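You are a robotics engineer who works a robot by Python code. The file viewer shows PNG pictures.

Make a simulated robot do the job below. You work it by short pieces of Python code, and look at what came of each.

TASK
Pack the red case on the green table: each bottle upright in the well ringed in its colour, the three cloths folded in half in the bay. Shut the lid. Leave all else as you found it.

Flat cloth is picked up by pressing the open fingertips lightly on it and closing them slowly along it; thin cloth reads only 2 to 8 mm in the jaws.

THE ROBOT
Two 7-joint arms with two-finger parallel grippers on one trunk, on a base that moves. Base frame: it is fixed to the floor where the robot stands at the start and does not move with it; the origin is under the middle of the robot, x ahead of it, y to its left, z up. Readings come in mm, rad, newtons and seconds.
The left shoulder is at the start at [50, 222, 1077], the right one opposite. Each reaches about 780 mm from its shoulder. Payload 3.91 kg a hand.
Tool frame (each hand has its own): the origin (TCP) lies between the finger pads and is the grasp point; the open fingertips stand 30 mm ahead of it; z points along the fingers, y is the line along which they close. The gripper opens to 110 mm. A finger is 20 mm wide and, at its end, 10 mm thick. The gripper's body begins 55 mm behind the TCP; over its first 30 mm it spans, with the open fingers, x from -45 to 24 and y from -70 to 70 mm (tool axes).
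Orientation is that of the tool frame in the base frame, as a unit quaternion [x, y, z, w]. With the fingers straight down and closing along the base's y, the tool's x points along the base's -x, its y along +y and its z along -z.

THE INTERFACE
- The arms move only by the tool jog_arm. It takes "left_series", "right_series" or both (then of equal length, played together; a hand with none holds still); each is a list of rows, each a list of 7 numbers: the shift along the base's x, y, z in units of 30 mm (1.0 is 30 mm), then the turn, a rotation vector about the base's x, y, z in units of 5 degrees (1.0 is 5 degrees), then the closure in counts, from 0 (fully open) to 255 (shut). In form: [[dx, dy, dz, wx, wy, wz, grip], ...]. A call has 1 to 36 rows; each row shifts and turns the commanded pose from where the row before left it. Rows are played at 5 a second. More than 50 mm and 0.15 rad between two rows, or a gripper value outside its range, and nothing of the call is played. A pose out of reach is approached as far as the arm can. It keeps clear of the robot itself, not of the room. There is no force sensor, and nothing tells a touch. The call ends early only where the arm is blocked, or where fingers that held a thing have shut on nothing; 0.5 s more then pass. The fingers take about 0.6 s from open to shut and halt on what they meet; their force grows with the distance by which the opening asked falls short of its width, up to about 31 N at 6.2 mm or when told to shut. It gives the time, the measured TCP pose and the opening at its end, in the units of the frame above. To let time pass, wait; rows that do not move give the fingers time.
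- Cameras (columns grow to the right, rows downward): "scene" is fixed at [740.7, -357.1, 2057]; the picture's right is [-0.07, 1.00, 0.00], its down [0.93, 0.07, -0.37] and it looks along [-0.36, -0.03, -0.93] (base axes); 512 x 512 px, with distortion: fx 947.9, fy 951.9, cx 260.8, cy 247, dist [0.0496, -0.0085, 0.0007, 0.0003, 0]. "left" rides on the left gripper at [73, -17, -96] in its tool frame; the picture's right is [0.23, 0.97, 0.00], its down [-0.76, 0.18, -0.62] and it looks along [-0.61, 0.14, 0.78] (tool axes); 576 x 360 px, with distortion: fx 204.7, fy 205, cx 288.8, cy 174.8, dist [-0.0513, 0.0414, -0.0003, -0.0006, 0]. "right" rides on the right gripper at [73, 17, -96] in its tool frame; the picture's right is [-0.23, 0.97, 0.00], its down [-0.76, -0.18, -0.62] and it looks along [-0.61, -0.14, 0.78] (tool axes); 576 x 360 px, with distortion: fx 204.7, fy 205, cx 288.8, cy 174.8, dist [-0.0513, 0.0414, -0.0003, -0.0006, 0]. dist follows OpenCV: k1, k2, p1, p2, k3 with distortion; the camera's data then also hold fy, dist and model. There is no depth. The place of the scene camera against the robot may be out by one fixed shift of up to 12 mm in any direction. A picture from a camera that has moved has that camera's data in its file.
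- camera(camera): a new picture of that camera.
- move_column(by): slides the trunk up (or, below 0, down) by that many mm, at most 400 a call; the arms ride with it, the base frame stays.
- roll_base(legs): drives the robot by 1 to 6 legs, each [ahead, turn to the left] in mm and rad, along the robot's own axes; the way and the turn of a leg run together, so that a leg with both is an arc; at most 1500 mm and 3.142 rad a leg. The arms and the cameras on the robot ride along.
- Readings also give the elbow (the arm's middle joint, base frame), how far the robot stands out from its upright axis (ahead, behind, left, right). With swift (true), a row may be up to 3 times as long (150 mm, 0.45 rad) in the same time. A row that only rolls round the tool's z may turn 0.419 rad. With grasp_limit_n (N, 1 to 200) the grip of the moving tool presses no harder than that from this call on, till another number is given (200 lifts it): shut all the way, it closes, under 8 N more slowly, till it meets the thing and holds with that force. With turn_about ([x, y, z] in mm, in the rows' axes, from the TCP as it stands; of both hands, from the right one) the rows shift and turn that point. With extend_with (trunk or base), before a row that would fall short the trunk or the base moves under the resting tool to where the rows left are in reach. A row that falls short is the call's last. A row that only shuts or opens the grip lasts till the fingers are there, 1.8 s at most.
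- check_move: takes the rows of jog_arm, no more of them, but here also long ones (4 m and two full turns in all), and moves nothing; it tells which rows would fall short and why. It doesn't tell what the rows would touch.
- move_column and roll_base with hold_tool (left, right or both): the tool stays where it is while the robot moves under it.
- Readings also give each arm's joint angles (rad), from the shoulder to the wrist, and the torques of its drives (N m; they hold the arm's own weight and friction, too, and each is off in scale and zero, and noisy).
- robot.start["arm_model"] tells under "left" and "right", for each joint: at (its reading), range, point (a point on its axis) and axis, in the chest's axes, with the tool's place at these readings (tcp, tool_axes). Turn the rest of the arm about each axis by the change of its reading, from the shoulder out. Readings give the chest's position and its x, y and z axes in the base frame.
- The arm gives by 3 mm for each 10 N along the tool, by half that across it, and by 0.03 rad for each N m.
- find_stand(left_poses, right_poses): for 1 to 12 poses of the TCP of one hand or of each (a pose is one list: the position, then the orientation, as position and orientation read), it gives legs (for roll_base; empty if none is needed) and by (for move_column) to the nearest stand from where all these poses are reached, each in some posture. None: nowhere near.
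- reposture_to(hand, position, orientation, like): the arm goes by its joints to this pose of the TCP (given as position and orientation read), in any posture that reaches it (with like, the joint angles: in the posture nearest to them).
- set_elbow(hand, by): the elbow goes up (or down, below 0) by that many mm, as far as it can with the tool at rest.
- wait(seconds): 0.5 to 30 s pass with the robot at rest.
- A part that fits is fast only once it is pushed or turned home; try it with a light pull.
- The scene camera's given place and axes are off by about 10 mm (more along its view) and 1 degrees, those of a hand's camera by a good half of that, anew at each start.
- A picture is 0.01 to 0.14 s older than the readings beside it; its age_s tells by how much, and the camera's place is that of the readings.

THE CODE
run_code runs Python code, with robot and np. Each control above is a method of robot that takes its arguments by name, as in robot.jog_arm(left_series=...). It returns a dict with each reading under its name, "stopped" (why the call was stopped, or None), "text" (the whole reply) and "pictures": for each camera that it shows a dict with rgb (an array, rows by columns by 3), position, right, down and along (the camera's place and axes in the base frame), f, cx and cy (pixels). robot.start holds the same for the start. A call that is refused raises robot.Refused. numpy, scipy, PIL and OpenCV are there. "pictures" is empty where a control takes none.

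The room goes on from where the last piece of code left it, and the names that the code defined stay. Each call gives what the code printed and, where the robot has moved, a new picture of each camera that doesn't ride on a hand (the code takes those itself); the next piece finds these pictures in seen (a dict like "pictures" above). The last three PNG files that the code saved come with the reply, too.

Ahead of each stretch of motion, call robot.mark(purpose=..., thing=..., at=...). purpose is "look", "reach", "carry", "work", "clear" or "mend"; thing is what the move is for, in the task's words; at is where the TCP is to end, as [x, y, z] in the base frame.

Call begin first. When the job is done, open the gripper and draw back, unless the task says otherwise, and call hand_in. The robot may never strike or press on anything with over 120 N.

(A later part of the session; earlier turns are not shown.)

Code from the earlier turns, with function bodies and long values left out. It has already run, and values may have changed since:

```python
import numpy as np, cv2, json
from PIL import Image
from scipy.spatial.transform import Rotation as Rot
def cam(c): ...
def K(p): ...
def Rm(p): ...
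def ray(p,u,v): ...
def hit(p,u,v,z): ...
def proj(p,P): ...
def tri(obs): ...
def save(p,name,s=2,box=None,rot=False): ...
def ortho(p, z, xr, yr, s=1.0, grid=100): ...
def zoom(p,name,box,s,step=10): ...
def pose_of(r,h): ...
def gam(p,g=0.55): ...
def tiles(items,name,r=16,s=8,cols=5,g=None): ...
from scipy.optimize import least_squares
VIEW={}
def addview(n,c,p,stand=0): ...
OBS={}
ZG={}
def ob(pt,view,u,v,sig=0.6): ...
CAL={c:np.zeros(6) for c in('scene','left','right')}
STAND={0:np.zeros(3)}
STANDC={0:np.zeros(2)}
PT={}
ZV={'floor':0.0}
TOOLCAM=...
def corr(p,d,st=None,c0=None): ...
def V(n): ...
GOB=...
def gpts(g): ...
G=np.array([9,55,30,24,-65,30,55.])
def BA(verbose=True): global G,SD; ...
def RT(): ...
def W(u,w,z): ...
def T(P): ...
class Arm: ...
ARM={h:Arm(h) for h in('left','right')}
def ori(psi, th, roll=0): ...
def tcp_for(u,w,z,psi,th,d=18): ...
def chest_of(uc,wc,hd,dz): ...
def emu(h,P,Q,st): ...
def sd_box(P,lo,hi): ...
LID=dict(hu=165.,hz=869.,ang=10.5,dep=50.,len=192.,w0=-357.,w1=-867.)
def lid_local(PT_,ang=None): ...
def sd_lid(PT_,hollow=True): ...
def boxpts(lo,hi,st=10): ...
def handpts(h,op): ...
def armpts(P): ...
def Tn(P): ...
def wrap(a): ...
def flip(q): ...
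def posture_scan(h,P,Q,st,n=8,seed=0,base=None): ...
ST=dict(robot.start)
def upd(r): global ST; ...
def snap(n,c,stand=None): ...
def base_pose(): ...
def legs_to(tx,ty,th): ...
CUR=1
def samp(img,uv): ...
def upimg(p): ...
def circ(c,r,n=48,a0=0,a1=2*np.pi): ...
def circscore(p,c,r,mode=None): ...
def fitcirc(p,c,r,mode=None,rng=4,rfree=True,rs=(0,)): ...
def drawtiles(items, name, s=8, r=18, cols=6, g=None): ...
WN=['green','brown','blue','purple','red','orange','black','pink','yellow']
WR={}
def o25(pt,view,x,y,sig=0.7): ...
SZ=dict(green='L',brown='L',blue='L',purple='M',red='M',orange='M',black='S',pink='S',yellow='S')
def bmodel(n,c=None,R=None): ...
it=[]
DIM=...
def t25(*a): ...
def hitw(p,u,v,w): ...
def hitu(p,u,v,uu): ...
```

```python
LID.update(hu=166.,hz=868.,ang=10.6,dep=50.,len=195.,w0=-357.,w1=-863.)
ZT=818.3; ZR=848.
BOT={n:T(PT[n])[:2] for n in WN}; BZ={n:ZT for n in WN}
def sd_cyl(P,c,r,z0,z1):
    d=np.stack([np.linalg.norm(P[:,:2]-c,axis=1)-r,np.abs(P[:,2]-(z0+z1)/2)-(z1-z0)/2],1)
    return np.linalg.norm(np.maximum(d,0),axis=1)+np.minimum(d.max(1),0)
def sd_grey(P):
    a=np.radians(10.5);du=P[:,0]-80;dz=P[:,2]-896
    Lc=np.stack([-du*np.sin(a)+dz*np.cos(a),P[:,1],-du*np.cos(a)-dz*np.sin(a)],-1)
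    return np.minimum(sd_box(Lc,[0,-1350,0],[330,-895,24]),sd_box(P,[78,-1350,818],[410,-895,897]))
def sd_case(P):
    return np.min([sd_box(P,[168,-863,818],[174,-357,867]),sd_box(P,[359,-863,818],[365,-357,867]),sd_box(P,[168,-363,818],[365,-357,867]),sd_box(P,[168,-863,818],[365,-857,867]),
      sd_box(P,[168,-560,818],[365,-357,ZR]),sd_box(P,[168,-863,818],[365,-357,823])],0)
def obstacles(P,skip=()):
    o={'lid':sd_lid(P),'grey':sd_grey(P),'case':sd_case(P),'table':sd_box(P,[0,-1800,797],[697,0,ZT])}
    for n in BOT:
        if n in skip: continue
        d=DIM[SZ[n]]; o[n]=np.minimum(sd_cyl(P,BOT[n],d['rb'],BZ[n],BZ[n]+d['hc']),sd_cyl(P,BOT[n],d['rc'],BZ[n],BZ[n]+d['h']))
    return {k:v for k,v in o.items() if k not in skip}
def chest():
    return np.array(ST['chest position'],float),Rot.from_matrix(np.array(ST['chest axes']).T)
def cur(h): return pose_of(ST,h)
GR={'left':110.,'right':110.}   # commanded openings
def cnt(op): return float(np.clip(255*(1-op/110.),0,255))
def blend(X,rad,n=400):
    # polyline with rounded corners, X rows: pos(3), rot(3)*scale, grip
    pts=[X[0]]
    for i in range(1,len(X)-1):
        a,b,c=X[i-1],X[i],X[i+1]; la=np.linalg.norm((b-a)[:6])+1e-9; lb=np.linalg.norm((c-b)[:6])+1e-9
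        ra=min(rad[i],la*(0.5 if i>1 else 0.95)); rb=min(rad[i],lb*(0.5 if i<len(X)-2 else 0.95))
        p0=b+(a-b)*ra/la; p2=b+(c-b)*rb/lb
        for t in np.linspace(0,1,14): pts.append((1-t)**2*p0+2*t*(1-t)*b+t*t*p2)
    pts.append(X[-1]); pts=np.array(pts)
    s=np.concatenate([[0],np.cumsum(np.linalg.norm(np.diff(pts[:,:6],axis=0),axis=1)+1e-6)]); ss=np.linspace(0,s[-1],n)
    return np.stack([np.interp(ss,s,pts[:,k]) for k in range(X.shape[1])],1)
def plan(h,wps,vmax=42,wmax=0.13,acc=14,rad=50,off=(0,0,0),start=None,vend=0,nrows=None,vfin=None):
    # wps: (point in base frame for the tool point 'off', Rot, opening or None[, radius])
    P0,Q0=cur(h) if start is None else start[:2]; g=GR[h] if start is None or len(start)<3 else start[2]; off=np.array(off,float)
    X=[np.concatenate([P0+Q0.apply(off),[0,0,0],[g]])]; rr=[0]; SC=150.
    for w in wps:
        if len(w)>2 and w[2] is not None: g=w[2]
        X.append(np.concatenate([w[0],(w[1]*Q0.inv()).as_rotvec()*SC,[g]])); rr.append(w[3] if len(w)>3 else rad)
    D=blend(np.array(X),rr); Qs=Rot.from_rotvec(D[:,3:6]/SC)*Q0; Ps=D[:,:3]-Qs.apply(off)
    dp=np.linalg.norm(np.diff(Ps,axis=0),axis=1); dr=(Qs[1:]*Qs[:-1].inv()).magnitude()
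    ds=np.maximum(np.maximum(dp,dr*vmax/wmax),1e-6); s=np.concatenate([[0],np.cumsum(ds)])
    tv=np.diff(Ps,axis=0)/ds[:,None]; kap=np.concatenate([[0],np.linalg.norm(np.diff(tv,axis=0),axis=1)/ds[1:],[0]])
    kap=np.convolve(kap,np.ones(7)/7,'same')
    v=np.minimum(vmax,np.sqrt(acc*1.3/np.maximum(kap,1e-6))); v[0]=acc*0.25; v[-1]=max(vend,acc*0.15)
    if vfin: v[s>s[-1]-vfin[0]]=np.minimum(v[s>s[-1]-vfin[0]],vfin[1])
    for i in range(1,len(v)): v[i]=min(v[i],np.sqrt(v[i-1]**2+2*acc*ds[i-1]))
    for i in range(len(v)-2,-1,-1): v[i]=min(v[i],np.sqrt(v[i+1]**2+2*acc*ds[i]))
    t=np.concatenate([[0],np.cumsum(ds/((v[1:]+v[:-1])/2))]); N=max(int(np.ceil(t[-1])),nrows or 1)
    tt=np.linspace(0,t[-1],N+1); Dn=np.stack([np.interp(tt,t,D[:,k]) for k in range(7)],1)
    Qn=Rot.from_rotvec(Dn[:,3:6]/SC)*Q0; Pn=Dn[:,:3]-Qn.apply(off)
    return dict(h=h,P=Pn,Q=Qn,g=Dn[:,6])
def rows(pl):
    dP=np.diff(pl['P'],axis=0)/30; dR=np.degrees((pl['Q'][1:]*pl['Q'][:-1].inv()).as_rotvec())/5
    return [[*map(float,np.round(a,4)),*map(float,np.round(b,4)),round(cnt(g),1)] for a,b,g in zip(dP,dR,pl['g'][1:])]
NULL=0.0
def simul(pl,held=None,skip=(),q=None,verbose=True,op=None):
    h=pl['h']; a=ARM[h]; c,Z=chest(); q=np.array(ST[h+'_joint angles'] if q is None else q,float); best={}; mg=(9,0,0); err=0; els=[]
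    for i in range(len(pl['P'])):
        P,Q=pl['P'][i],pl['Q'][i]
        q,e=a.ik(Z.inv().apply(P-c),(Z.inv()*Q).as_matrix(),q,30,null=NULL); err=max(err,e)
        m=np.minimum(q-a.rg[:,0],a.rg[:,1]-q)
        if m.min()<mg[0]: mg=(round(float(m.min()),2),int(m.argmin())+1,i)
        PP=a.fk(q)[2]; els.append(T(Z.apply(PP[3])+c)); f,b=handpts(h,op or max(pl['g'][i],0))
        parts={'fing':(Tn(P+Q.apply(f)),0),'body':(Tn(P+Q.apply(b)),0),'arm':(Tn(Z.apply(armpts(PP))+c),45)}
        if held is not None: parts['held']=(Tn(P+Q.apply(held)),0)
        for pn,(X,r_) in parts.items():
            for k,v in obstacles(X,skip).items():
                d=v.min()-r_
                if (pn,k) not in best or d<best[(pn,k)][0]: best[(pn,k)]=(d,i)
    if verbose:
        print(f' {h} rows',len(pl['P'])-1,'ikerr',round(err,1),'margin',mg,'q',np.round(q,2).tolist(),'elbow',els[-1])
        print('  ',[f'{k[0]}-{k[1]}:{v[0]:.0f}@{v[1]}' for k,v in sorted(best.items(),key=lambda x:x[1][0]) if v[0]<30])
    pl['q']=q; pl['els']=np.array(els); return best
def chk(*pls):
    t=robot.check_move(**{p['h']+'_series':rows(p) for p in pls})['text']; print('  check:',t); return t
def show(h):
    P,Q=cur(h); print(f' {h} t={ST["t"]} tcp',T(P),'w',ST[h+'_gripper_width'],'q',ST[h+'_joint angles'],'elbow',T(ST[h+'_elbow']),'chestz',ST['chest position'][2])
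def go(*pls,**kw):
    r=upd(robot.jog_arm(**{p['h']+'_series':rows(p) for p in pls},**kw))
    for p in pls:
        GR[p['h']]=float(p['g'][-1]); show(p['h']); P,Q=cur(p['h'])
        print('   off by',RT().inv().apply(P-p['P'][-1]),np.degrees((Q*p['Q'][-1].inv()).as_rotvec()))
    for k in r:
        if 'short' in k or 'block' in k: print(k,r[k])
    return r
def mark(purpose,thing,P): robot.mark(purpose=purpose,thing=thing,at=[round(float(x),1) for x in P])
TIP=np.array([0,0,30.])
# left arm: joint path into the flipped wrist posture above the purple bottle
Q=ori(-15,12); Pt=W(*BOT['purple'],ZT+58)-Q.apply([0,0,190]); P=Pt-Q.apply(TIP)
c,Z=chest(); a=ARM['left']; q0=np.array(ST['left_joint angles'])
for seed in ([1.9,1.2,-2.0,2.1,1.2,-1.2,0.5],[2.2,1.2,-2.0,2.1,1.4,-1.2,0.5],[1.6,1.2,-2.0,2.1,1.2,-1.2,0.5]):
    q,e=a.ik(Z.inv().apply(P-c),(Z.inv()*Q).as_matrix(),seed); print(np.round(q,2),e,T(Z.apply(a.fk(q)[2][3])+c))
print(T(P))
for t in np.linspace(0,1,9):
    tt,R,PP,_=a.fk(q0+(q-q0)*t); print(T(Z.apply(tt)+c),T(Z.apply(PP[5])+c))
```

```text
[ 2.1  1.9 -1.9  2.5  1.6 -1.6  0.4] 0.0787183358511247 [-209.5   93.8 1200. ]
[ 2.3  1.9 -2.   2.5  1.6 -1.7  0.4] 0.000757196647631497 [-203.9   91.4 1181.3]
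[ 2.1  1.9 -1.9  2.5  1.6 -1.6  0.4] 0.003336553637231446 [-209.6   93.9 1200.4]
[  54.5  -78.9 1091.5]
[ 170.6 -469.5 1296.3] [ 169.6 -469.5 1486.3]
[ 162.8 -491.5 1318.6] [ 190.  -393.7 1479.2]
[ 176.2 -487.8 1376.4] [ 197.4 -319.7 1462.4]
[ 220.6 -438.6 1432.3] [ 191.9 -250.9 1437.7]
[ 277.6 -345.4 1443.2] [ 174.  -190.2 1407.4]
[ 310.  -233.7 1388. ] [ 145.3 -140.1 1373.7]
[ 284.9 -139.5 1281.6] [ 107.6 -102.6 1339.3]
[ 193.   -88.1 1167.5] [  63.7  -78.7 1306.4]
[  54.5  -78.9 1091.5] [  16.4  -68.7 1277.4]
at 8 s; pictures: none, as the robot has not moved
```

```python
def jointpath(h,q,skip=()):
    c,Z=chest(); a=ARM[h]; q0=np.array(ST[h+'_joint angles']); f,b=handpts(h,GR[h]); X=np.vstack([f,b]); m=[]
    for t in np.linspace(0,1,17):
        tt,R,PP,_=a.fk(q0+(q-q0)*t); Pw=Z.apply(tt)+c; Qw=Z*Rot.from_matrix(R)
        d=min(v.min() for v in obstacles(Tn(Pw+Qw.apply(X)),skip).values()); d2=min(v.min() for v in obstacles(Tn(Z.apply(armpts(PP))+c),skip).values())-45
        if round(t*16)%2==0: print('  ',T(Pw),round(d),round(d2),T(Z.apply(PP[3])+c))
def solveq(h,P,Q,seed):
    c,Z=chest(); a=ARM[h]; q,e=a.ik(Z.inv().apply(P-c),(Z.inv()*Q).as_matrix(),seed); print(np.round(q,2).tolist(),round(e,2),'elbow',T(Z.apply(a.fk(q)[2][3])+c)); return q
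Qp=ori(-20,15); Pp=W(*BOT['pink'],ZT+52)-Qp.apply([0,0,170])
q=solveq('left',Pp,Qp,[1.9,0.8,-1.9,1.6,1.4,-1.3,0.2]); print(T(Pp)); jointpath('left',q)
```

```text
[1.73, 0.98, -1.87, 1.48, 1.62, -1.15, 0.2] 0.1 elbow [  23.6   27.6 1262.4]
[ 325.  -117.1 1034.5]
   [ 170.6 -469.5 1296.3] 191 298 [  59.3 -208.3 1431.4]
   [ 169.5 -514.2 1304.1] 191 297 [  72.1 -175.2 1413.6]
   [ 199.  -537.7 1345.5] 219 297 [  80.4 -142.4 1393.2]
   [ 268.5 -520.5 1387.3] 308 297 [  83.7 -110.2 1370.9]
   [ 360.6 -457.2 1392. ] 319 297 [  81.8  -79.1 1347.7]
   [ 438.2 -360.3 1339.5] 295 295 [  74.7  -49.3 1324.3]
   [ 464.7 -255.3 1238.6] 272 289 [  62.4  -21.4 1301.8]
   [ 423.  -169.1 1123.1] 197 288 [  45.3    4.3 1280.9]
   [ 324.9 -117.1 1034.5] 137 291 [  23.6   27.6 1262.4]
at 8 s; pictures: none, as the robot has not moved
```

```python
mark('reach','pink bottle',Pp)
r=upd(robot.reposture_to(hand='left',position=list(map(float,Pp)),orientation=list(map(float,Qp.as_quat())),like=list(map(float,q)))); print(r['text']); show('left')
p=snap('L3','left'); save(p,'a.png',2.5)
P,Q=cur('left'); print(Q.inv().apply(p['position']-P))
```

```text
t: 12.6
left_position: [781.3, -48.7, 1034.4]
left_orientation: [0.299, 0.945, -0.04, 0.123]
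left_gripper_width: 110.0
left_joint angles: [1.691, 0.983, -1.81, 1.482, 1.599, -1.183, 0.202]
left_joint torques: [12.27, -1.33, 5.93, -0.61, -0.06, 0.2, -0.09]
left_elbow: [528.0, 171.0, 1254.0]
right_position: [320.2, -633.5, 1318.0]
right_orientation: [0.156, 0.988, 0.0, 0.0]
right_gripper_width: 110.0
right_joint angles: [0.265, 2.218, 0.234, 1.843, -0.792, 1.836, -2.772]
right_joint torques: [3.3, 7.43, 4.22, -3.25, -0.14, -0.02, -0.03]
right_elbow: [45.0, -635.0, 1419.0]
trunk travel left (down, up): [-482.0, 1.0]
robot x, y, heading: [170.1, -193.8, -0.316]
stands out: [580.0, 290.0, 520.0, 530.0]
chest position: [167.1, -194.0, 1237.3]
chest axes: [[0.951, -0.3091, -0.0001], [0.3091, 0.951, 0.0], [0.0001, -0.0001, 1.0]]
 left t=12.6 tcp [ 324.9 -116.9 1034.4] w 110.0 q [1.691, 0.983, -1.81, 1.482, 1.599, -1.183, 0.202] elbow [  22.9   28.7 1254. ] chestz 1237.3
[ 73.2 -17.2 -94.9]
at 13 s; pictures: scene, a.png
```

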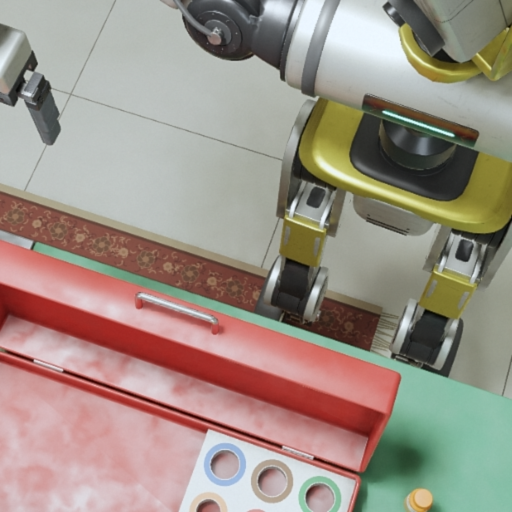

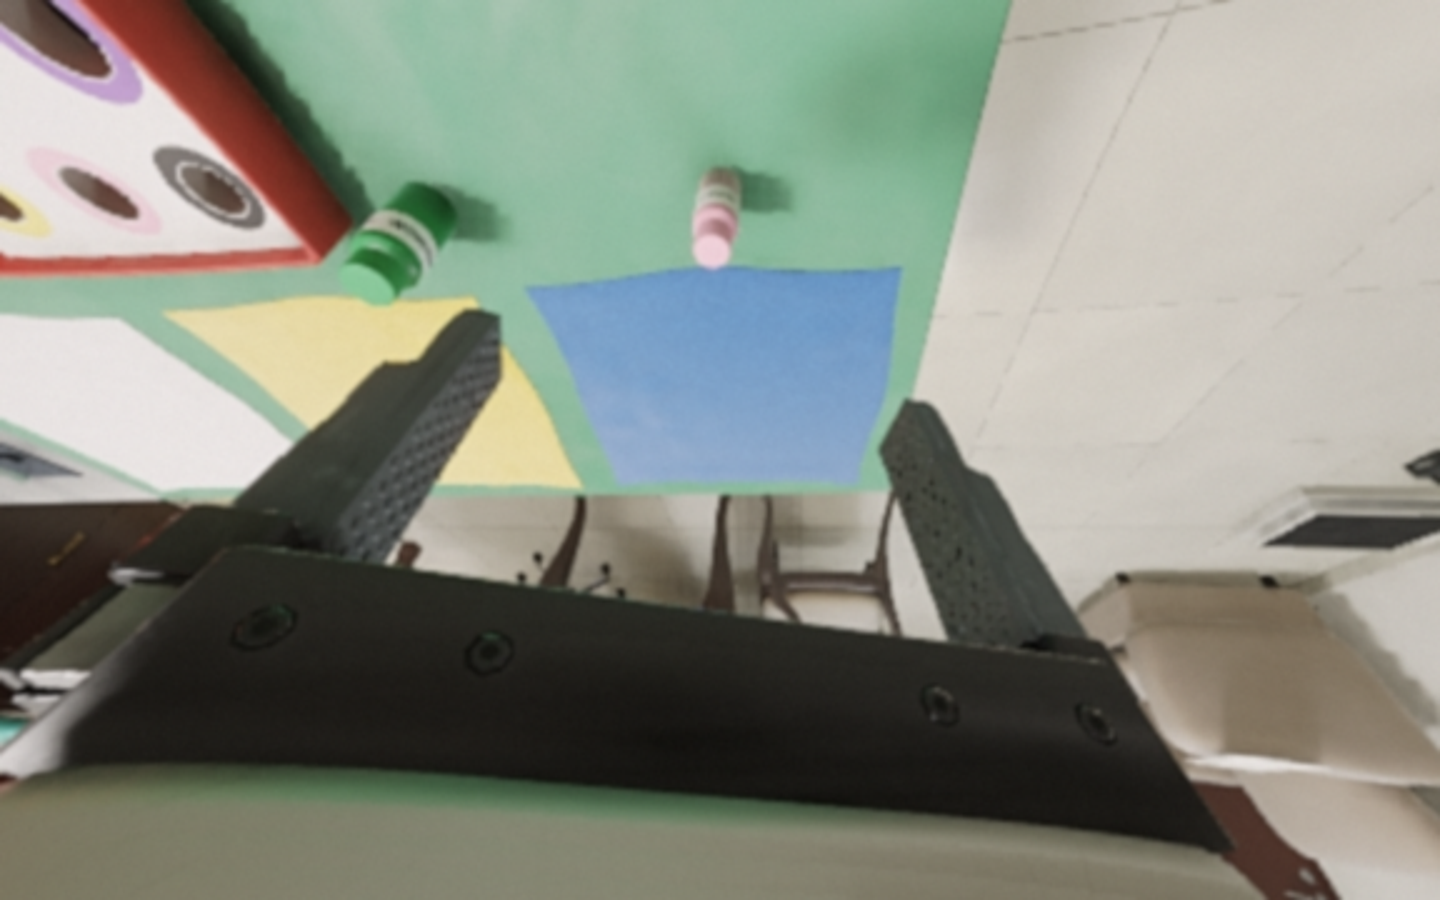

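```python
TOOLCAM['left']['position']=np.array([72.9,-17,-94.9]); TOOLCAM['right']['position']=np.array([72.6,16.9,-94.9])
WR.update(green=26.5,brown=26.5,blue=26.5,purple=23.5,red=23.5,orange=23.5,black=20.9,pink=20.9,yellow=20.9)
def addfits(v,caps=(),wells=(),rng=3,s=5,r=36,name='a.png',sig=0.4,keep=True):
    p=V(v); it=[]
    for n in caps:
        c,rr,sc=fitcirc(p,PT[n],DIM[SZ[n]]['rc'],None,rng); print(v,'cap',n,RT().inv().apply(c-PT[n]),round(rr,1),round(sc,1))
        if keep: ob(n,v,*proj(p,c)[0],sig)
        it.append((p,c,[circ(c,rr,24)],n))
    for n in wells:
        c,rr,sc=fitcirc(p,PT['W'+n],WR[n],'brighter_out',rng); print(v,'well',n,RT().inv().apply(c-PT['W'+n]),round(rr,1),round(sc,1))
        if keep: ob('W'+n,v,*proj(p,c)[0],sig)
        it.append((p,c,[circ(c,rr,32)],'W'+n))
    drawtiles(it,name,s=s,r=r,cols=min(4,len(it)))
addfits('L3',['pink','green'],['black','pink'])
for n,q in dict(yc1=(161,313),yc2=(474,297),bc1=(526,288),bc2=(902,267)).items(): o25(n,'L3',*q,0.8)
BA()
for n in ('pink','green','Wpink','Wblack'): print(n,T(PT[n]),SD[n])
```

```text
L3 cap pink [1.2 0.2 0. ] 9.0 7.7
L3 cap green [ 3. -0.  0.] 12.5 6.8
L3 well black [-1.1  1.8  0. ] 20.6 12.9
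L3 well pink [-0.9  4.2  0. ] 12.0 13.6
cost 51.494150287983665 n 304
scene [-0.1, 0.4, 0.54] [ -2.4  -2.  -14.1] sd [0.4, 0.33, 0.22] [7.2 8.7 3.6]
left [0.41, -0.08, 0.03] [ 4.6 -4.9  3.1] sd [0.1, 0.08, 0.08] [0.2 0.6 1.5]
right [-1.04, 0.14, -0.05] [-4.4 -2.4  6.2] sd [0.1, 0.07, 0.06] [0.2 0.6 1.5]
G [  9.5  55.4  29.8  22.6 -62.5  25.2  45.9] Z {'floor': 0.0, 'table': 817.5, 'rack': 846.6, 'cloth': 819.1} st {0: [0.0, 0.0, 0.0], 1: [1.3, 0.5, -0.1]}
pink [ 367.6 -131.8  882.8] [1.7 1.  2.2]
green [ 363.3 -308.9  893.4] [1.3 1.2 1.4]
Wpink [ 332.  -462.9  846.3] [1.3 1.  1.3]
Wblack [ 331.7 -399.6  846.9] [1.3 1.  1.3]
at 13 s; pictures: a.png
```

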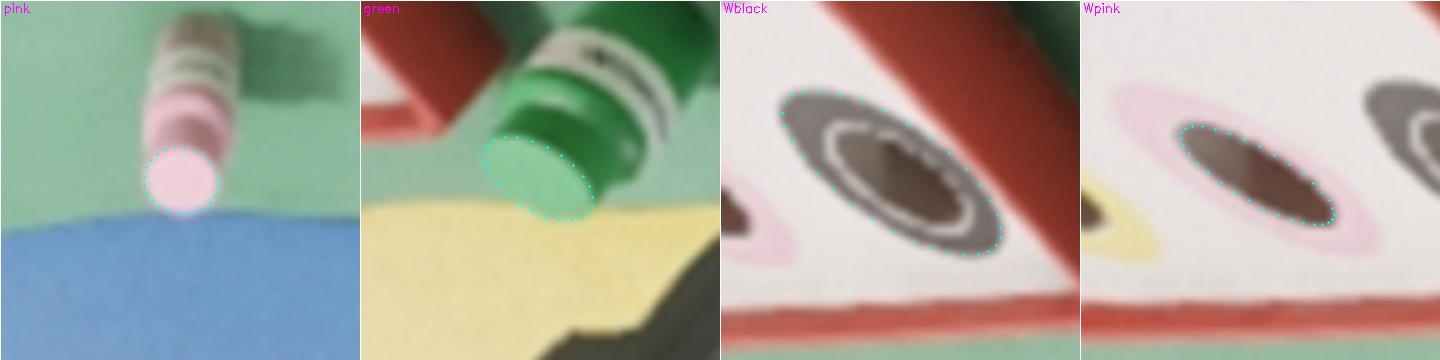

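```python
def refresh():
    global ZT,ZR
    ZT=ZV['table']; ZR=ZV['rack']
    for n in WN:
        if n not in PLACED: BOT[n]=T(PT[n])[:2]; BZ[n]=ZT
PLACED=set(); refresh()
def told(P):
    # true (fit) point -> the arm's told frame at the current stand
    st=STAND[CUR]; c=np.array([*STANDC[CUR],0]); Z=Rot.from_rotvec([0,0,st[2]])
    return Z.inv().apply(np.array(P)-[st[0],st[1],0]-c)+c
def grasp_tip(n,Q,th,extra=0.8):
    d=DIM[SZ[n]]; z=ZT+d['hc']+10*np.sin(np.radians(th))+extra
    ax=Q.apply([0,0,1.]); fwd=np.array([ax[0],ax[1],0]); 
    # the pad's middle line crosses the bottle axis at mid cap
    zc=ZT+(d['hc']+d['h'])/2+1
    return told(np.array([*PT[n][:2],z]))+fwd/abs(ax[2])*(zc-z)
tip=grasp_tip('pink',Qp,15); print(T(tip))
pl=plan('left',[(tip-Qp.apply([0,0,32]),Qp,40)],off=TIP); simul(pl); chk(pl)
mark('reach','pink bottle',tip-Qp.apply(TIP))
r=go(pl)
p=snap('L4','left'); save(p,'b.png',2.5); addfits('L4',['pink','green'],[],s=4,r=50)
```

```text
[ 367.4 -132.8  871.9]
 left rows 6 ikerr 0.1 margin (0.72, 3, 6) q [1.48, 0.82, -1.85, 1.25, 1.58, -0.97, 0.14] elbow [  55.7   -4.1 1212.1]
   ['fing-pink:25@6']
  check: every row is in reach
 left t=14.3 tcp [ 352.1 -127.2  931.6] w 40.0 q [1.456, 0.827, -1.808, 1.25, 1.559, -0.984, 0.145] elbow [  54.3   -3.2 1208. ] chestz 1237.3
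   off by [-0.3  0.1 -0.2] [ 0.1  0.  -0. ]
L4 cap pink [ 1.  -0.4  0. ] 8.8 7.6
L4 cap green [ 1.6 -2.7  0. ] 13.0 7.5
at 14 s; pictures: scene, b.png, a.png
```

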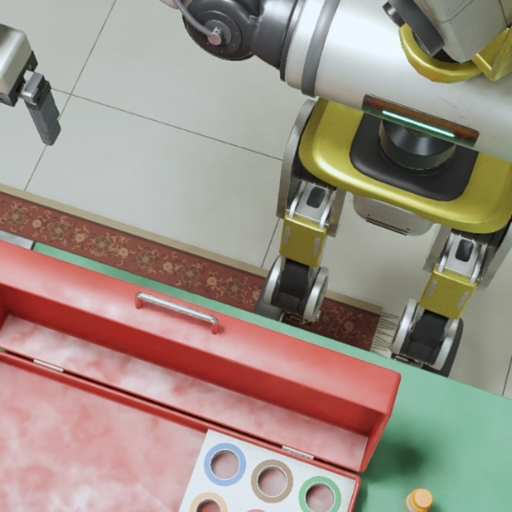

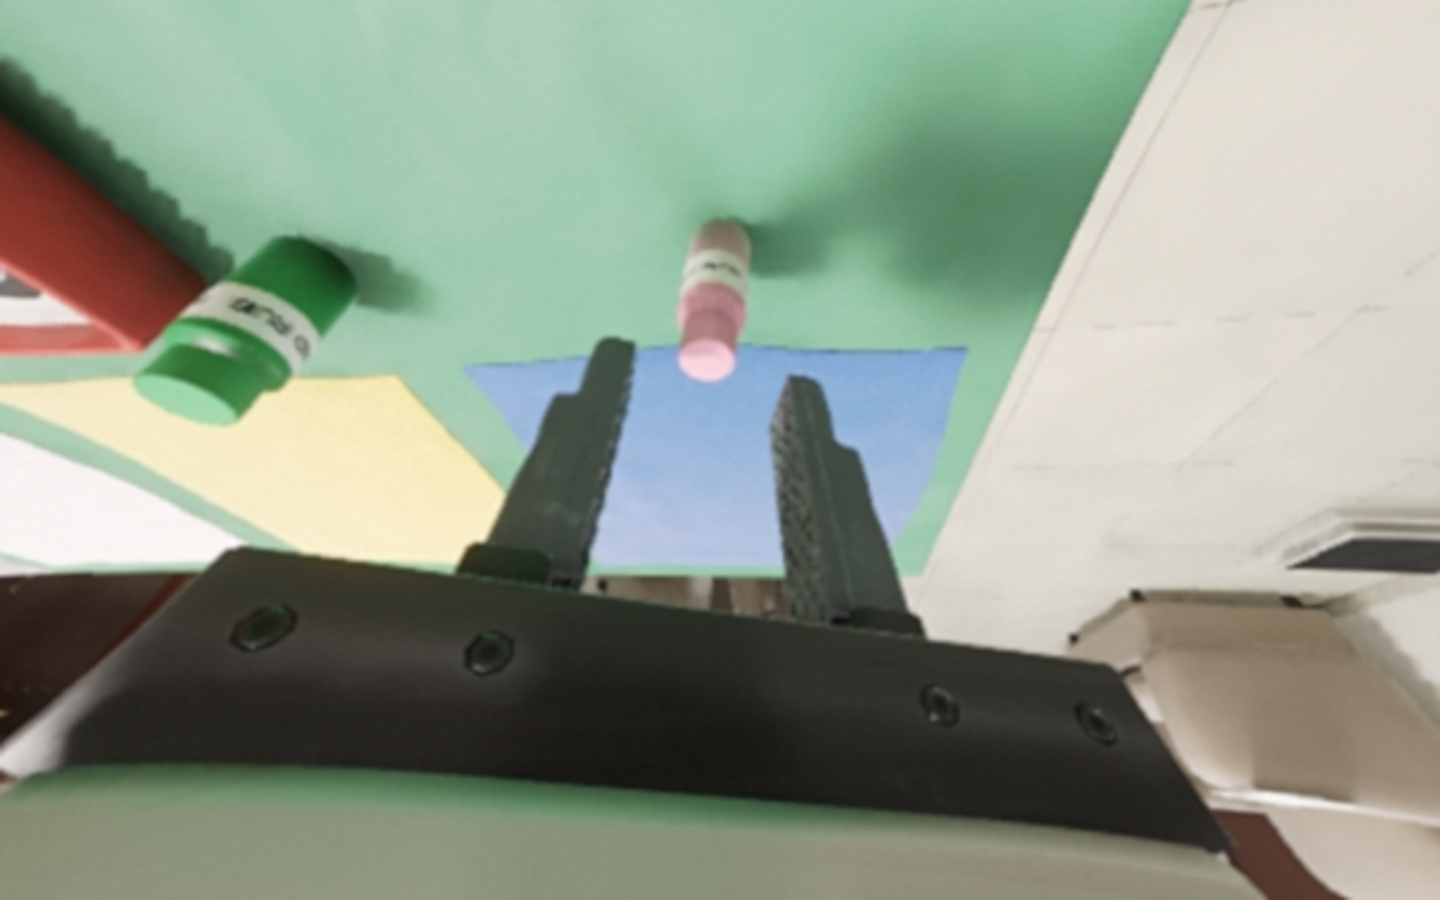

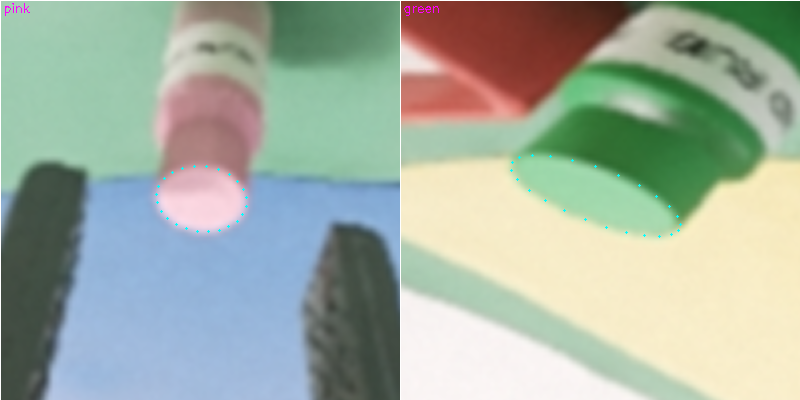

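```python
for n,q in dict(yc2=(399,375),bc1=(463,367),bc2=(967,348)).items(): o25(n,'L4',*q,0.8)
BA(); refresh()
for n in ('pink','green','Wpink','Wblack'): print(n,T(PT[n]),SD[n])
def fingerlines(h,op=None):
    P,Q=cur(h); o=(ST[h+'_gripper_width'] if op is None else op)/2+0.4; st=STAND[CUR]
    L=[np.linspace([x0,s*o,z0],[x1,s*o,z1],8) for s in(-1,1) for x0,z0,x1,z1 in((9.5,30,-9.5,30),(9.5,30,9.5,-10),(-9.5,30,-9.5,-10))]
    return [true_(P+Q.apply(l)) for l in L]
def true_(P):
    st=STAND[CUR]; c=np.array([*STANDC[CUR],0]); return Rot.from_rotvec([0,0,st[2]]).apply(np.array(P)-c)+c+[st[0],st[1],0]
drawtiles([(V('L4'),PT['pink']-[0,0,20],bmodel('pink')+fingerlines('left'),'pink'),(V('L4'),PT['green']-[0,0,32],bmodel('green'),'green')],'a.png',s=7,r=55,cols=2)
```

```text
cost 54.10000218839492 n 314
scene [-0.14, 0.44, 0.52] [ -3.1  -2.2 -14.4] sd [0.4, 0.33, 0.22] [7.2 8.7 3.6]
left [0.33, -0.05, -0.01] [ 4.6 -5.1  3.4] sd [0.08, 0.07, 0.07] [0.2 0.5 1.5]
right [-1.11, 0.18, -0.06] [-4.5 -2.6  6.4] sd [0.09, 0.06, 0.06] [0.2 0.5 1.5]
G [  9.5  55.3  29.8  22.6 -62.3  25.1  45.8] Z {'floor': 0.0, 'table': 817.8, 'rack': 846.9, 'cloth': 819.2} st {0: [0.0, 0.0, 0.0], 1: [1.3, 0.8, 0.0]}
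pink [ 367.2 -131.4  884.2] [1.6 0.9 1.7]
green [ 363.5 -308.   894.7] [1.1 1.1 1.2]
Wpink [ 332.6 -462.2  846.6] [1.2 1.  1.2]
Wblack [ 332.2 -398.9  847.1] [1.2 1.  1.2]
at 14 s; pictures: a.png
```

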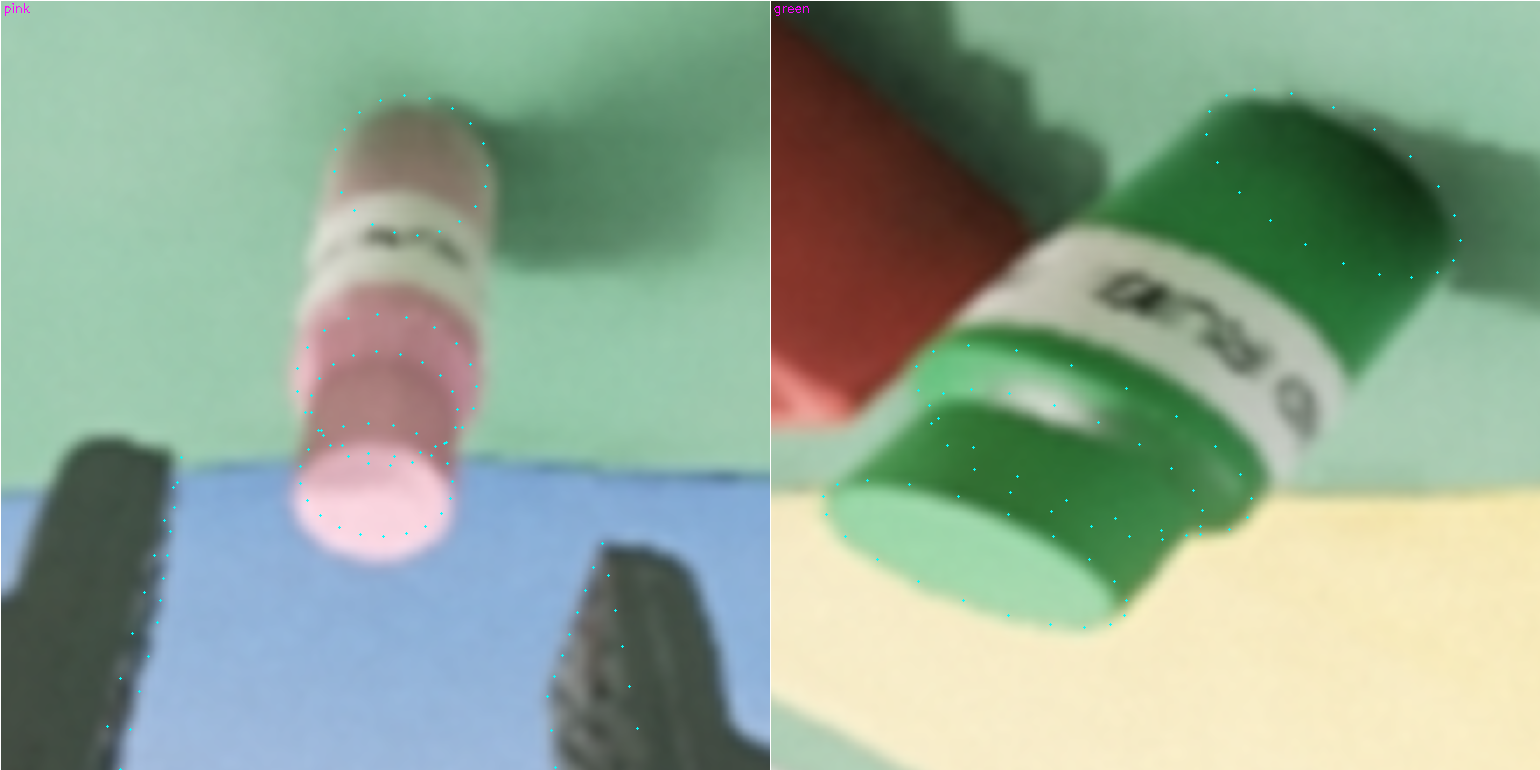

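```python
DIM=dict(L=dict(rb=16.3,hb=57,rc=13.1,hc=62,h=77),M=dict(rb=13.3,hb=52,rc=10.8,hc=56,h=70.5),S=dict(rb=10.5,hb=48,rc=8.7,hc=52,h=66))
def grasp_tip(n,Q,th,deep=13.5,top=None):
    top=PT[n][2] if top is None else top; z=top-deep+10*np.sin(np.radians(th))
    ax=Q.apply([0,0,1.]); fwd=np.array([ax[0],ax[1],0]); zc=top-6
    return told(np.array([*PT[n][:2],z]))+fwd/abs(ax[2])*(zc-z)
def grip(h,op,n=1,**kw):
    r=upd(robot.jog_arm(**{h+'_series':[[0,0,0,0,0,0,cnt(op)]]*n},**kw)); GR[h]=op; show(h); return r
def addrows(pl,gs):
    for g in gs:
        pl['P']=np.vstack([pl['P'],pl['P'][-1]]); pl['Q']=Rot.concatenate([pl['Q'],pl['Q'][-1]]); pl['g']=np.append(pl['g'],g)
    return pl
HELD={}
def note_held(h,n):
    # bottle's foot and axis in the tool frame, from where it stood
    P,Q=cur(h); foot=Q.inv().apply(told(np.array([*PT[n][:2],ZT]))-P); ax=Q.inv().apply([0,0,1.])
    print(' foot in tool',foot); foot[1]=0; ax[1]=0
    HELD[h]=dict(n=n,foot=foot,ax=ax/np.linalg.norm(ax),h=PT[n][2]-ZT)
def heldR(h):
    ax=HELD[h]['ax']; y=np.array([0,1.,0]); x=np.cross(y,ax); x/=np.linalg.norm(x); return Rot.from_matrix(np.stack([x,np.cross(ax,x),ax],1))
def heldpts(h): return np.vstack(bmodel(HELD[h]['n'],HELD[h]['foot'],heldR(h)))
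def heldtile(h,v,extra=()):
    P,Q=cur(h); H=HELD[h]; L=[true_(P+Q.apply(l)) for l in bmodel(H['n'],H['foot'],heldR(h))]
    return (V(v),true_(P+Q.apply(H['foot']+H['ax']*25)),L+list(extra),v)
tip=grasp_tip('pink',Qp,15); print(T(tip))
pl=plan('left',[(tip,Qp,36)],off=TIP); simul(pl,skip=('pink',))
mark('reach','pink bottle',tip-Qp.apply(TIP))
r=go(addrows(pl,[36,0]),grasp_limit_n=22)
note_held('left','pink')
snap('L5','left'); drawtiles([heldtile('left','L5',fingerlines('left'))],'a.png',s=8,r=55,cols=1)
```

```text
[ 367.4 -133.   873.2]
 left rows 3 ikerr 0.1 margin (0.76, 3, 3) q [1.39, 0.77, -1.81, 1.15, 1.57, -0.93, 0.11] elbow [  63.4  -17.1 1192.5]
   []
 left t=16.6 tcp [ 360.4 -130.4  902.6] w 16.8 q [1.396, 0.763, -1.824, 1.148, 1.573, -0.918, 0.11] elbow [  64.6  -18.  1195. ] chestz 1239.5
   off by [ 0.3 -0.1  0.4] [ 0.1 -0.2  0. ]
 foot in tool [16.2 -0.4 83.5]
at 17 s; pictures: scene, a.png
```

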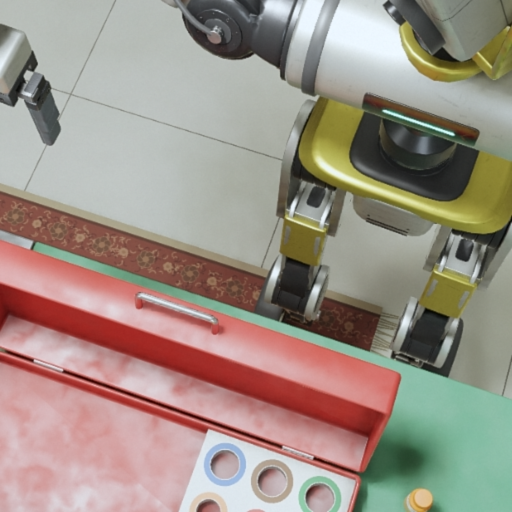

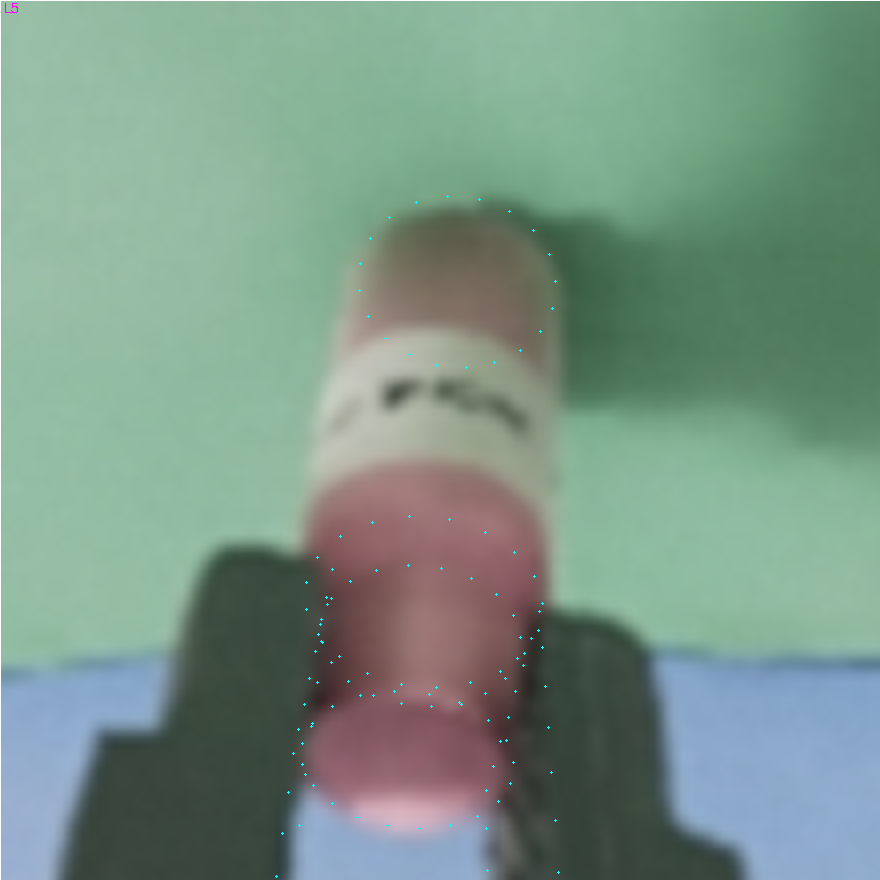

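```python
def upright(h,psi):
    # tool orientation at table yaw psi that keeps the held bottle's axis vertical
    ax=HELD[h]['ax']; return ori(psi,np.degrees(np.arctan2(-ax[0],-ax[2])))
def wellpos(n,z): return told(np.array([*PT['W'+n][:2],z]))
h='left'; H=HELD[h]; Q0=upright(h,-20); Qw=upright(h,-42); P,Q=cur(h); f0=P+Q.apply(H['foot']); print(H)
w=wellpos('pink',ZR+10)
pl=plan(h,[(np.array([*f0[:2],918]),Q0,None,60),(np.array([*w[:2],918]),Qw,None,45),(w,Qw)],off=H['foot'])
simul(pl,held=heldpts(h),skip=('pink',),op=17); chk(pl)
mark('carry','pink bottle',wellpos('pink',823)-Qw.apply(H['foot']))
r=go(pl)
p=snap('L6','left'); save(p,'b.png',2.5)
def welllines(n): 
    rh={'L':18.3,'M':15,'S':12}[SZ[n]]; return [circ(PT['W'+n],WR[n],40),circ(PT['W'+n],rh,24)]
drawtiles([heldtile(h,'L6',welllines('pink'))],'c.png',s=8,r=55,cols=1)
addfits('L6',[],['black','purple','red','orange'],s=4,r=45)
```

```text
{'n': 'pink', 'foot': array([16.2,  0. , 83.5]), 'ax': array([-0.3,  0. , -1. ]), 'h': np.float64(66.36849016263932)}
 left rows 16 ikerr 0.2 margin (0.51, 2, 16) q [1.46, 0.11, -1.81, 1.06, 1.51, -1.05, 0.32] elbow [ 126.9 -200.5 1201.6]
   ['held-table:-0@0', 'held-case:10@16', 'held-green:23@9']
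  check: every row is in reach
 left t=20.3 tcp [ 327.1 -459.5  941.3] w 16.8 q [1.459, 0.11, -1.81, 1.065, 1.515, -1.038, 0.312] elbow [ 126.5 -200.1 1202. ] chestz 1239.6
   off by [ 0.1 -0.3 -0.4] [-0.3  0.1 -0.1]
L6 well black [-0.3 -0.2  0. ] 21.3 12.9
L6 well purple [-0.6 -1.2  0. ] 23.1 2.4
L6 well red [-1.4 -0.6  0. ] 23.8 6.7
L6 well orange [-2.  -0.6  0. ] 23.8 7.4
at 20 s; pictures: scene, b.png, c.png, a.png
```

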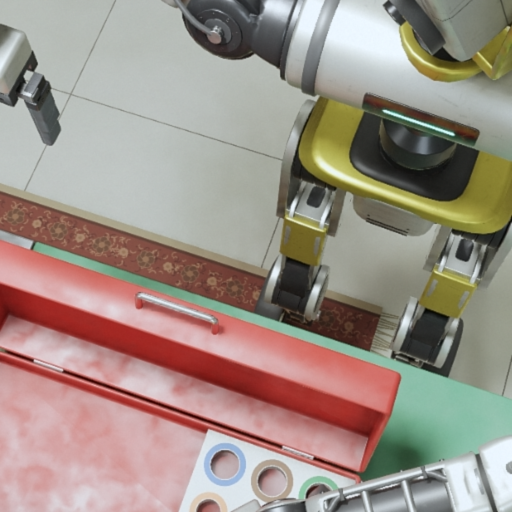

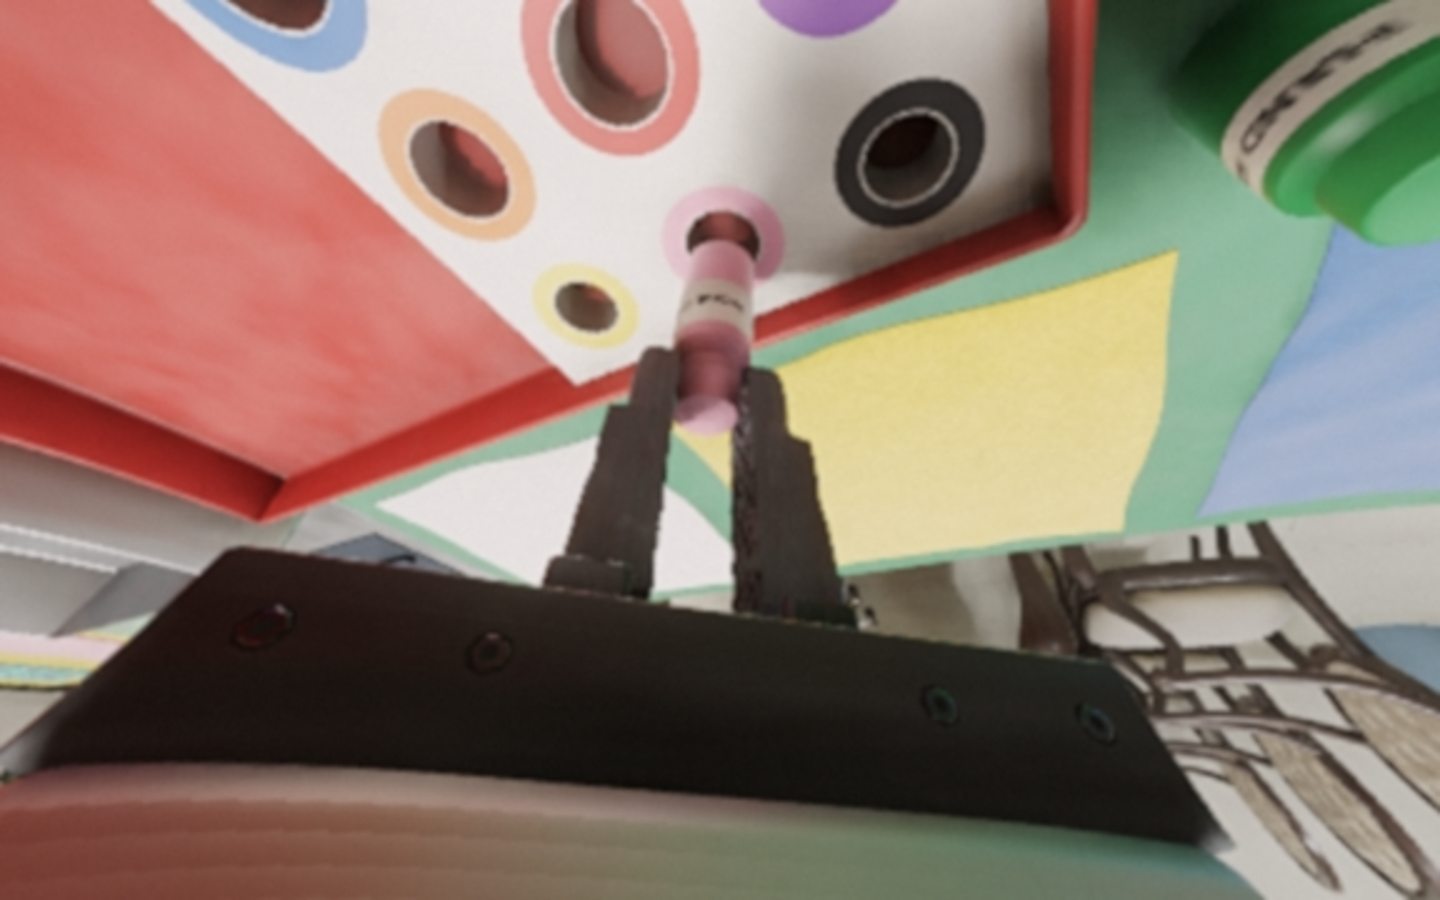

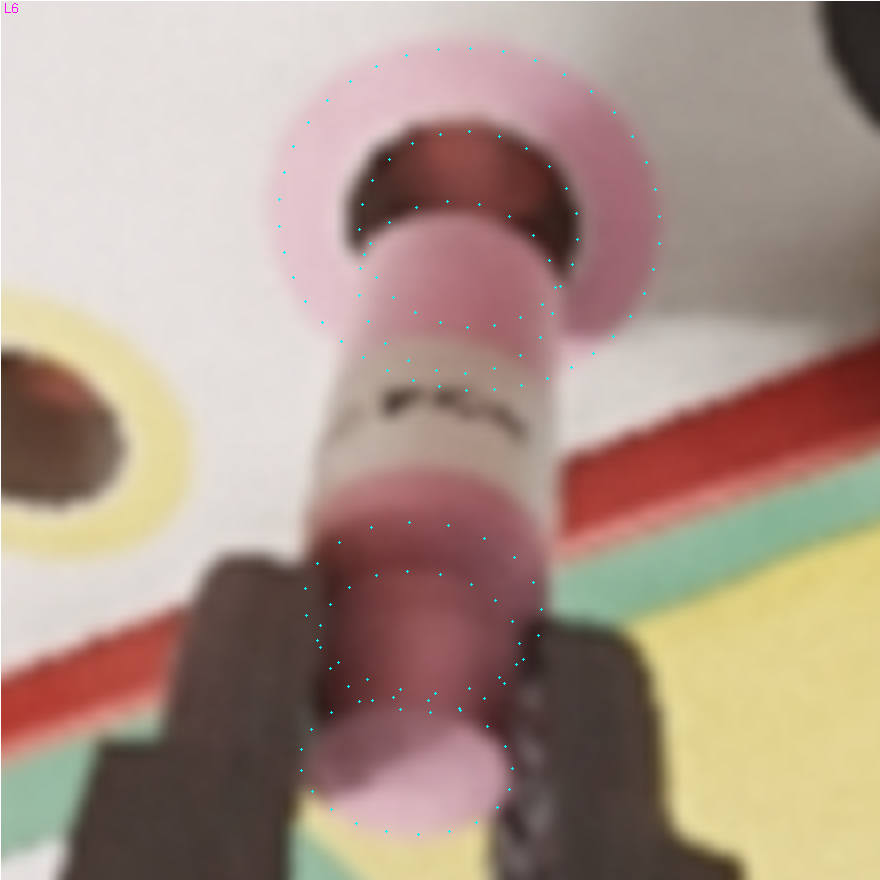

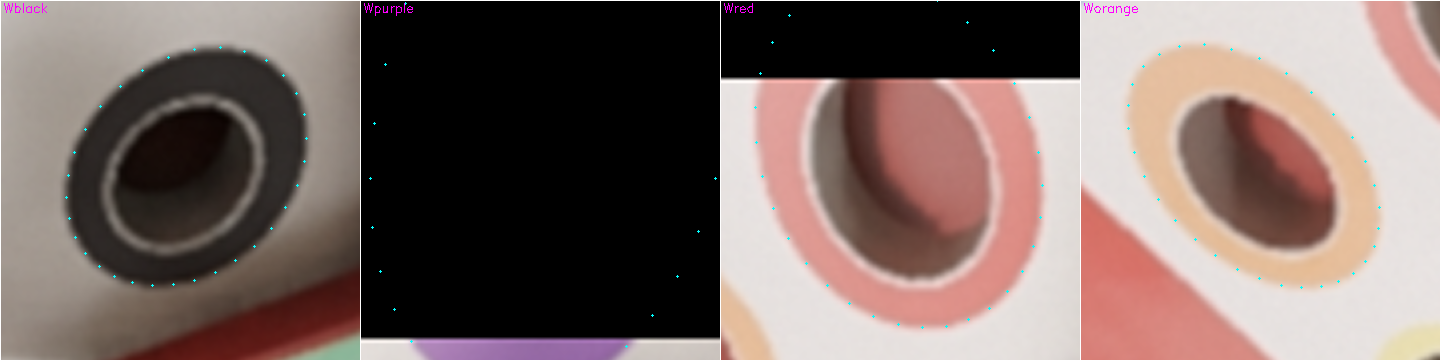

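```python
del OBS[('Wpurple','L6')]
WR.update(black=21.2,pink=21.2,yellow=21.2,purple=23.8,red=23.8,orange=23.8,green=26.8,brown=26.8,blue=26.8)
addfits('L6',[],['pink','yellow'],s=4,r=45,rng=1.5)
GRID=[['green','brown','blue'],['purple','red','orange'],['black','pink','yellow']]
LIN=[]
for i in range(3):
    LIN.append({'W'+GRID[i][0]:1,'W'+GRID[i][1]:-2,'W'+GRID[i][2]:1}); LIN.append({'W'+GRID[0][i]:1,'W'+GRID[1][i]:-2,'W'+GRID[2][i]:1})
LIN.append({'Wgreen':1,'Wblue':-1,'Wblack':-1,'Wyellow':1})
def BA(verbose=True):
    global G,SD
    names=sorted({k[0] for k in OBS}); vs={n:V(n) for n in VIEW}; use=[]
    for n in names:
        o=[(vs[v],*OBS[(pt,v)][:2]) for (pt,v) in OBS if pt==n]
        if len(o)<2 and n not in ZG: continue
        use.append(n)
        if n not in PT: PT[n]=hit(*o[0],ZV[ZG[n]]) if (n in ZG and ZG[n] in ZV) else tri(o)[0]
    for n in use:
        if n in ZG and ZG[n] not in ZV: ZV[ZG[n]]=PT[n][2]
    cams=['scene','left','right']; sts=[s for s in STAND if s!=0]; zs=[z for z in ZV if z!='floor']
    x0=np.concatenate([np.concatenate([CAL[c]*[100,100,100,1,1,1] for c in cams]),G,np.array([STAND[s]*[1,1,500] for s in sts]).ravel(),[ZV[z] for z in zs],np.concatenate([PT[n] for n in use])])
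    i0=25+3*len(sts); i1=i0+len(zs); idx={n:i for i,n in enumerate(use)}; byv={}
    for (pt,v),o in OBS.items():
        if pt in idx: byv.setdefault(v,[]).append((idx[pt],*o))
    byv={v:np.array(a) for v,a in byv.items()}; zp=[n for n in use if n in ZG]
    def un(x):
        cal={c:x[6*i:6*i+6]/[100,100,100,1,1,1] for i,c in enumerate(cams)}
        st={0:np.zeros(3)}; st.update({s:x[25+3*i:28+3*i]/[1,1,500] for i,s in enumerate(sts)})
        zv={'floor':0.}; zv.update({z:x[i0+i] for i,z in enumerate(zs)})
        return cal,x[18:25],st,zv,x[i1:].reshape(-1,3)
    def f(x):
        cal,g,st,zv,P=un(x); r=[]
        for v,a in byv.items():
            c,p,s=VIEW[v]; q=corr(p,cal[c],st[s],STANDC[s]) if c!='scene' else corr(p,cal[c])
            r.append(((proj(q,P[a[:,0].astype(int)])-a[:,1:3])/a[:,3:4]).ravel())
        for h in('left','right'):
            r.append(((proj(corr(TOOLCAM[h],cal[h]),gpts(g))-np.array(GOB[h]))/0.5).ravel()); r.append(cal[h]/[.012,.012,.012,4,4,4])
        r.append(cal['scene']/[.017,.017,.017,12,12,15]); r.append((g-[9.5,55,30,24,-65,30,55])/[1,0.7,0.7,5,20,20,20])
        for s in sts: r.append(st[s]/[10,10,.015])
        r.append(np.array([(P[idx[n],2]-zv[ZG[n]])/(0.15 if ZG[n]=='rack' else 0.5) for n in zp]))
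        for L in LIN: r.append(sum(k*P[idx[n],:2] for n,k in L.items())/0.2)
        return np.concatenate(r)
    s=least_squares(f,x0,loss='soft_l1',f_scale=2.0,max_nfev=25)
    cal,G,st,zv,P=un(s.x); CAL.update(cal);STAND.update(st);ZV.update(zv)
    for n in use: PT[n]=P[idx[n]]
    sd=np.sqrt(np.diag(np.linalg.pinv(s.jac.T@s.jac))); SD={n:sd[i1+3*idx[n]:i1+3*idx[n]+3] for n in use}
    if verbose:
        print('cost',round(s.cost,1),'n',len(s.fun),*[f'{c} {np.round(np.degrees(cal[c][:3]),2).tolist()} {cal[c][3:]}' for c in cams[1:]])
        print('Z',{k:round(float(v),1) for k,v in zv.items()},'st',{k:np.round(v*[1,1,1000],1).tolist() for k,v in st.items()})
        for (pt,v),o in OBS.items():
            if pt in idx:
                e=proj(V(v),PT[pt])[0]-o[:2]
                if np.linalg.norm(e)>3*o[2]: print('  resid',pt,v,e)
BA(); refresh()
for n in WN: print(n,T(PT['W'+n]),SD['W'+n],T(PT[n]))
drawtiles([heldtile(h,'L6',welllines('pink'))],'c.png',s=8,r=55,cols=1)
P,Q=cur(h); print('foot - well',RT().inv().apply(P+Q.apply(H['foot'])-wellpos('pink',ZR)))
```

```text
L6 well pink [-0.8 -0.4  0. ] 21.4 5.1
L6 well yellow [-1.  -0.3  0. ] 21.2 5.5
cost 59.8 n 338 left [0.45, -0.08, 0.04] [ 4.7 -4.9  3.2] right [-1.01, 0.16, -0.06] [-4.5 -2.5  6.2]
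Z {'floor': 0.0, 'table': 818.1, 'rack': 846.9, 'cloth': 818.8} st {0: [0.0, 0.0, 0.0], 1: [1.0, 0.3, 0.2]}
green [ 209.2 -399.1  846.9] [0.9 0.7 0.9] [ 362.7 -308.4  894.5]
brown [ 209.  -462.3  846.9] [0.9 0.7 0.9] [  61.2 -497.7  894.3]
blue [ 208.7 -525.6  846.9] [0.9 0.7 0.9] [  54.3 -720.9  894.6]
purple [ 270.3 -399.2  846.9] [0.8 0.7 0.9] [ 98.5 -90.5 887.4]
red [ 270.  -462.5  846.9] [0.8 0.6 0.9] [  60.2 -832.   888.9]
orange [ 269.8 -525.7  846.9] [0.8 0.6 0.9] [ 174.3 -280.7  885.8]
black [ 331.4 -399.4  846.9] [0.8 0.7 0.9] [  76.1 -396.2  879.9]
pink [ 331.2 -462.6  846.8] [0.8 0.7 0.9] [ 366.6 -131.7  884.1]
yellow [ 330.9 -525.9  846.9] [0.8 0.7 0.9] [ 100.2 -610.1  882.7]
foot - well [ 1.3 -0.8  9.7]
at 20 s; pictures: a.png, c.png
```

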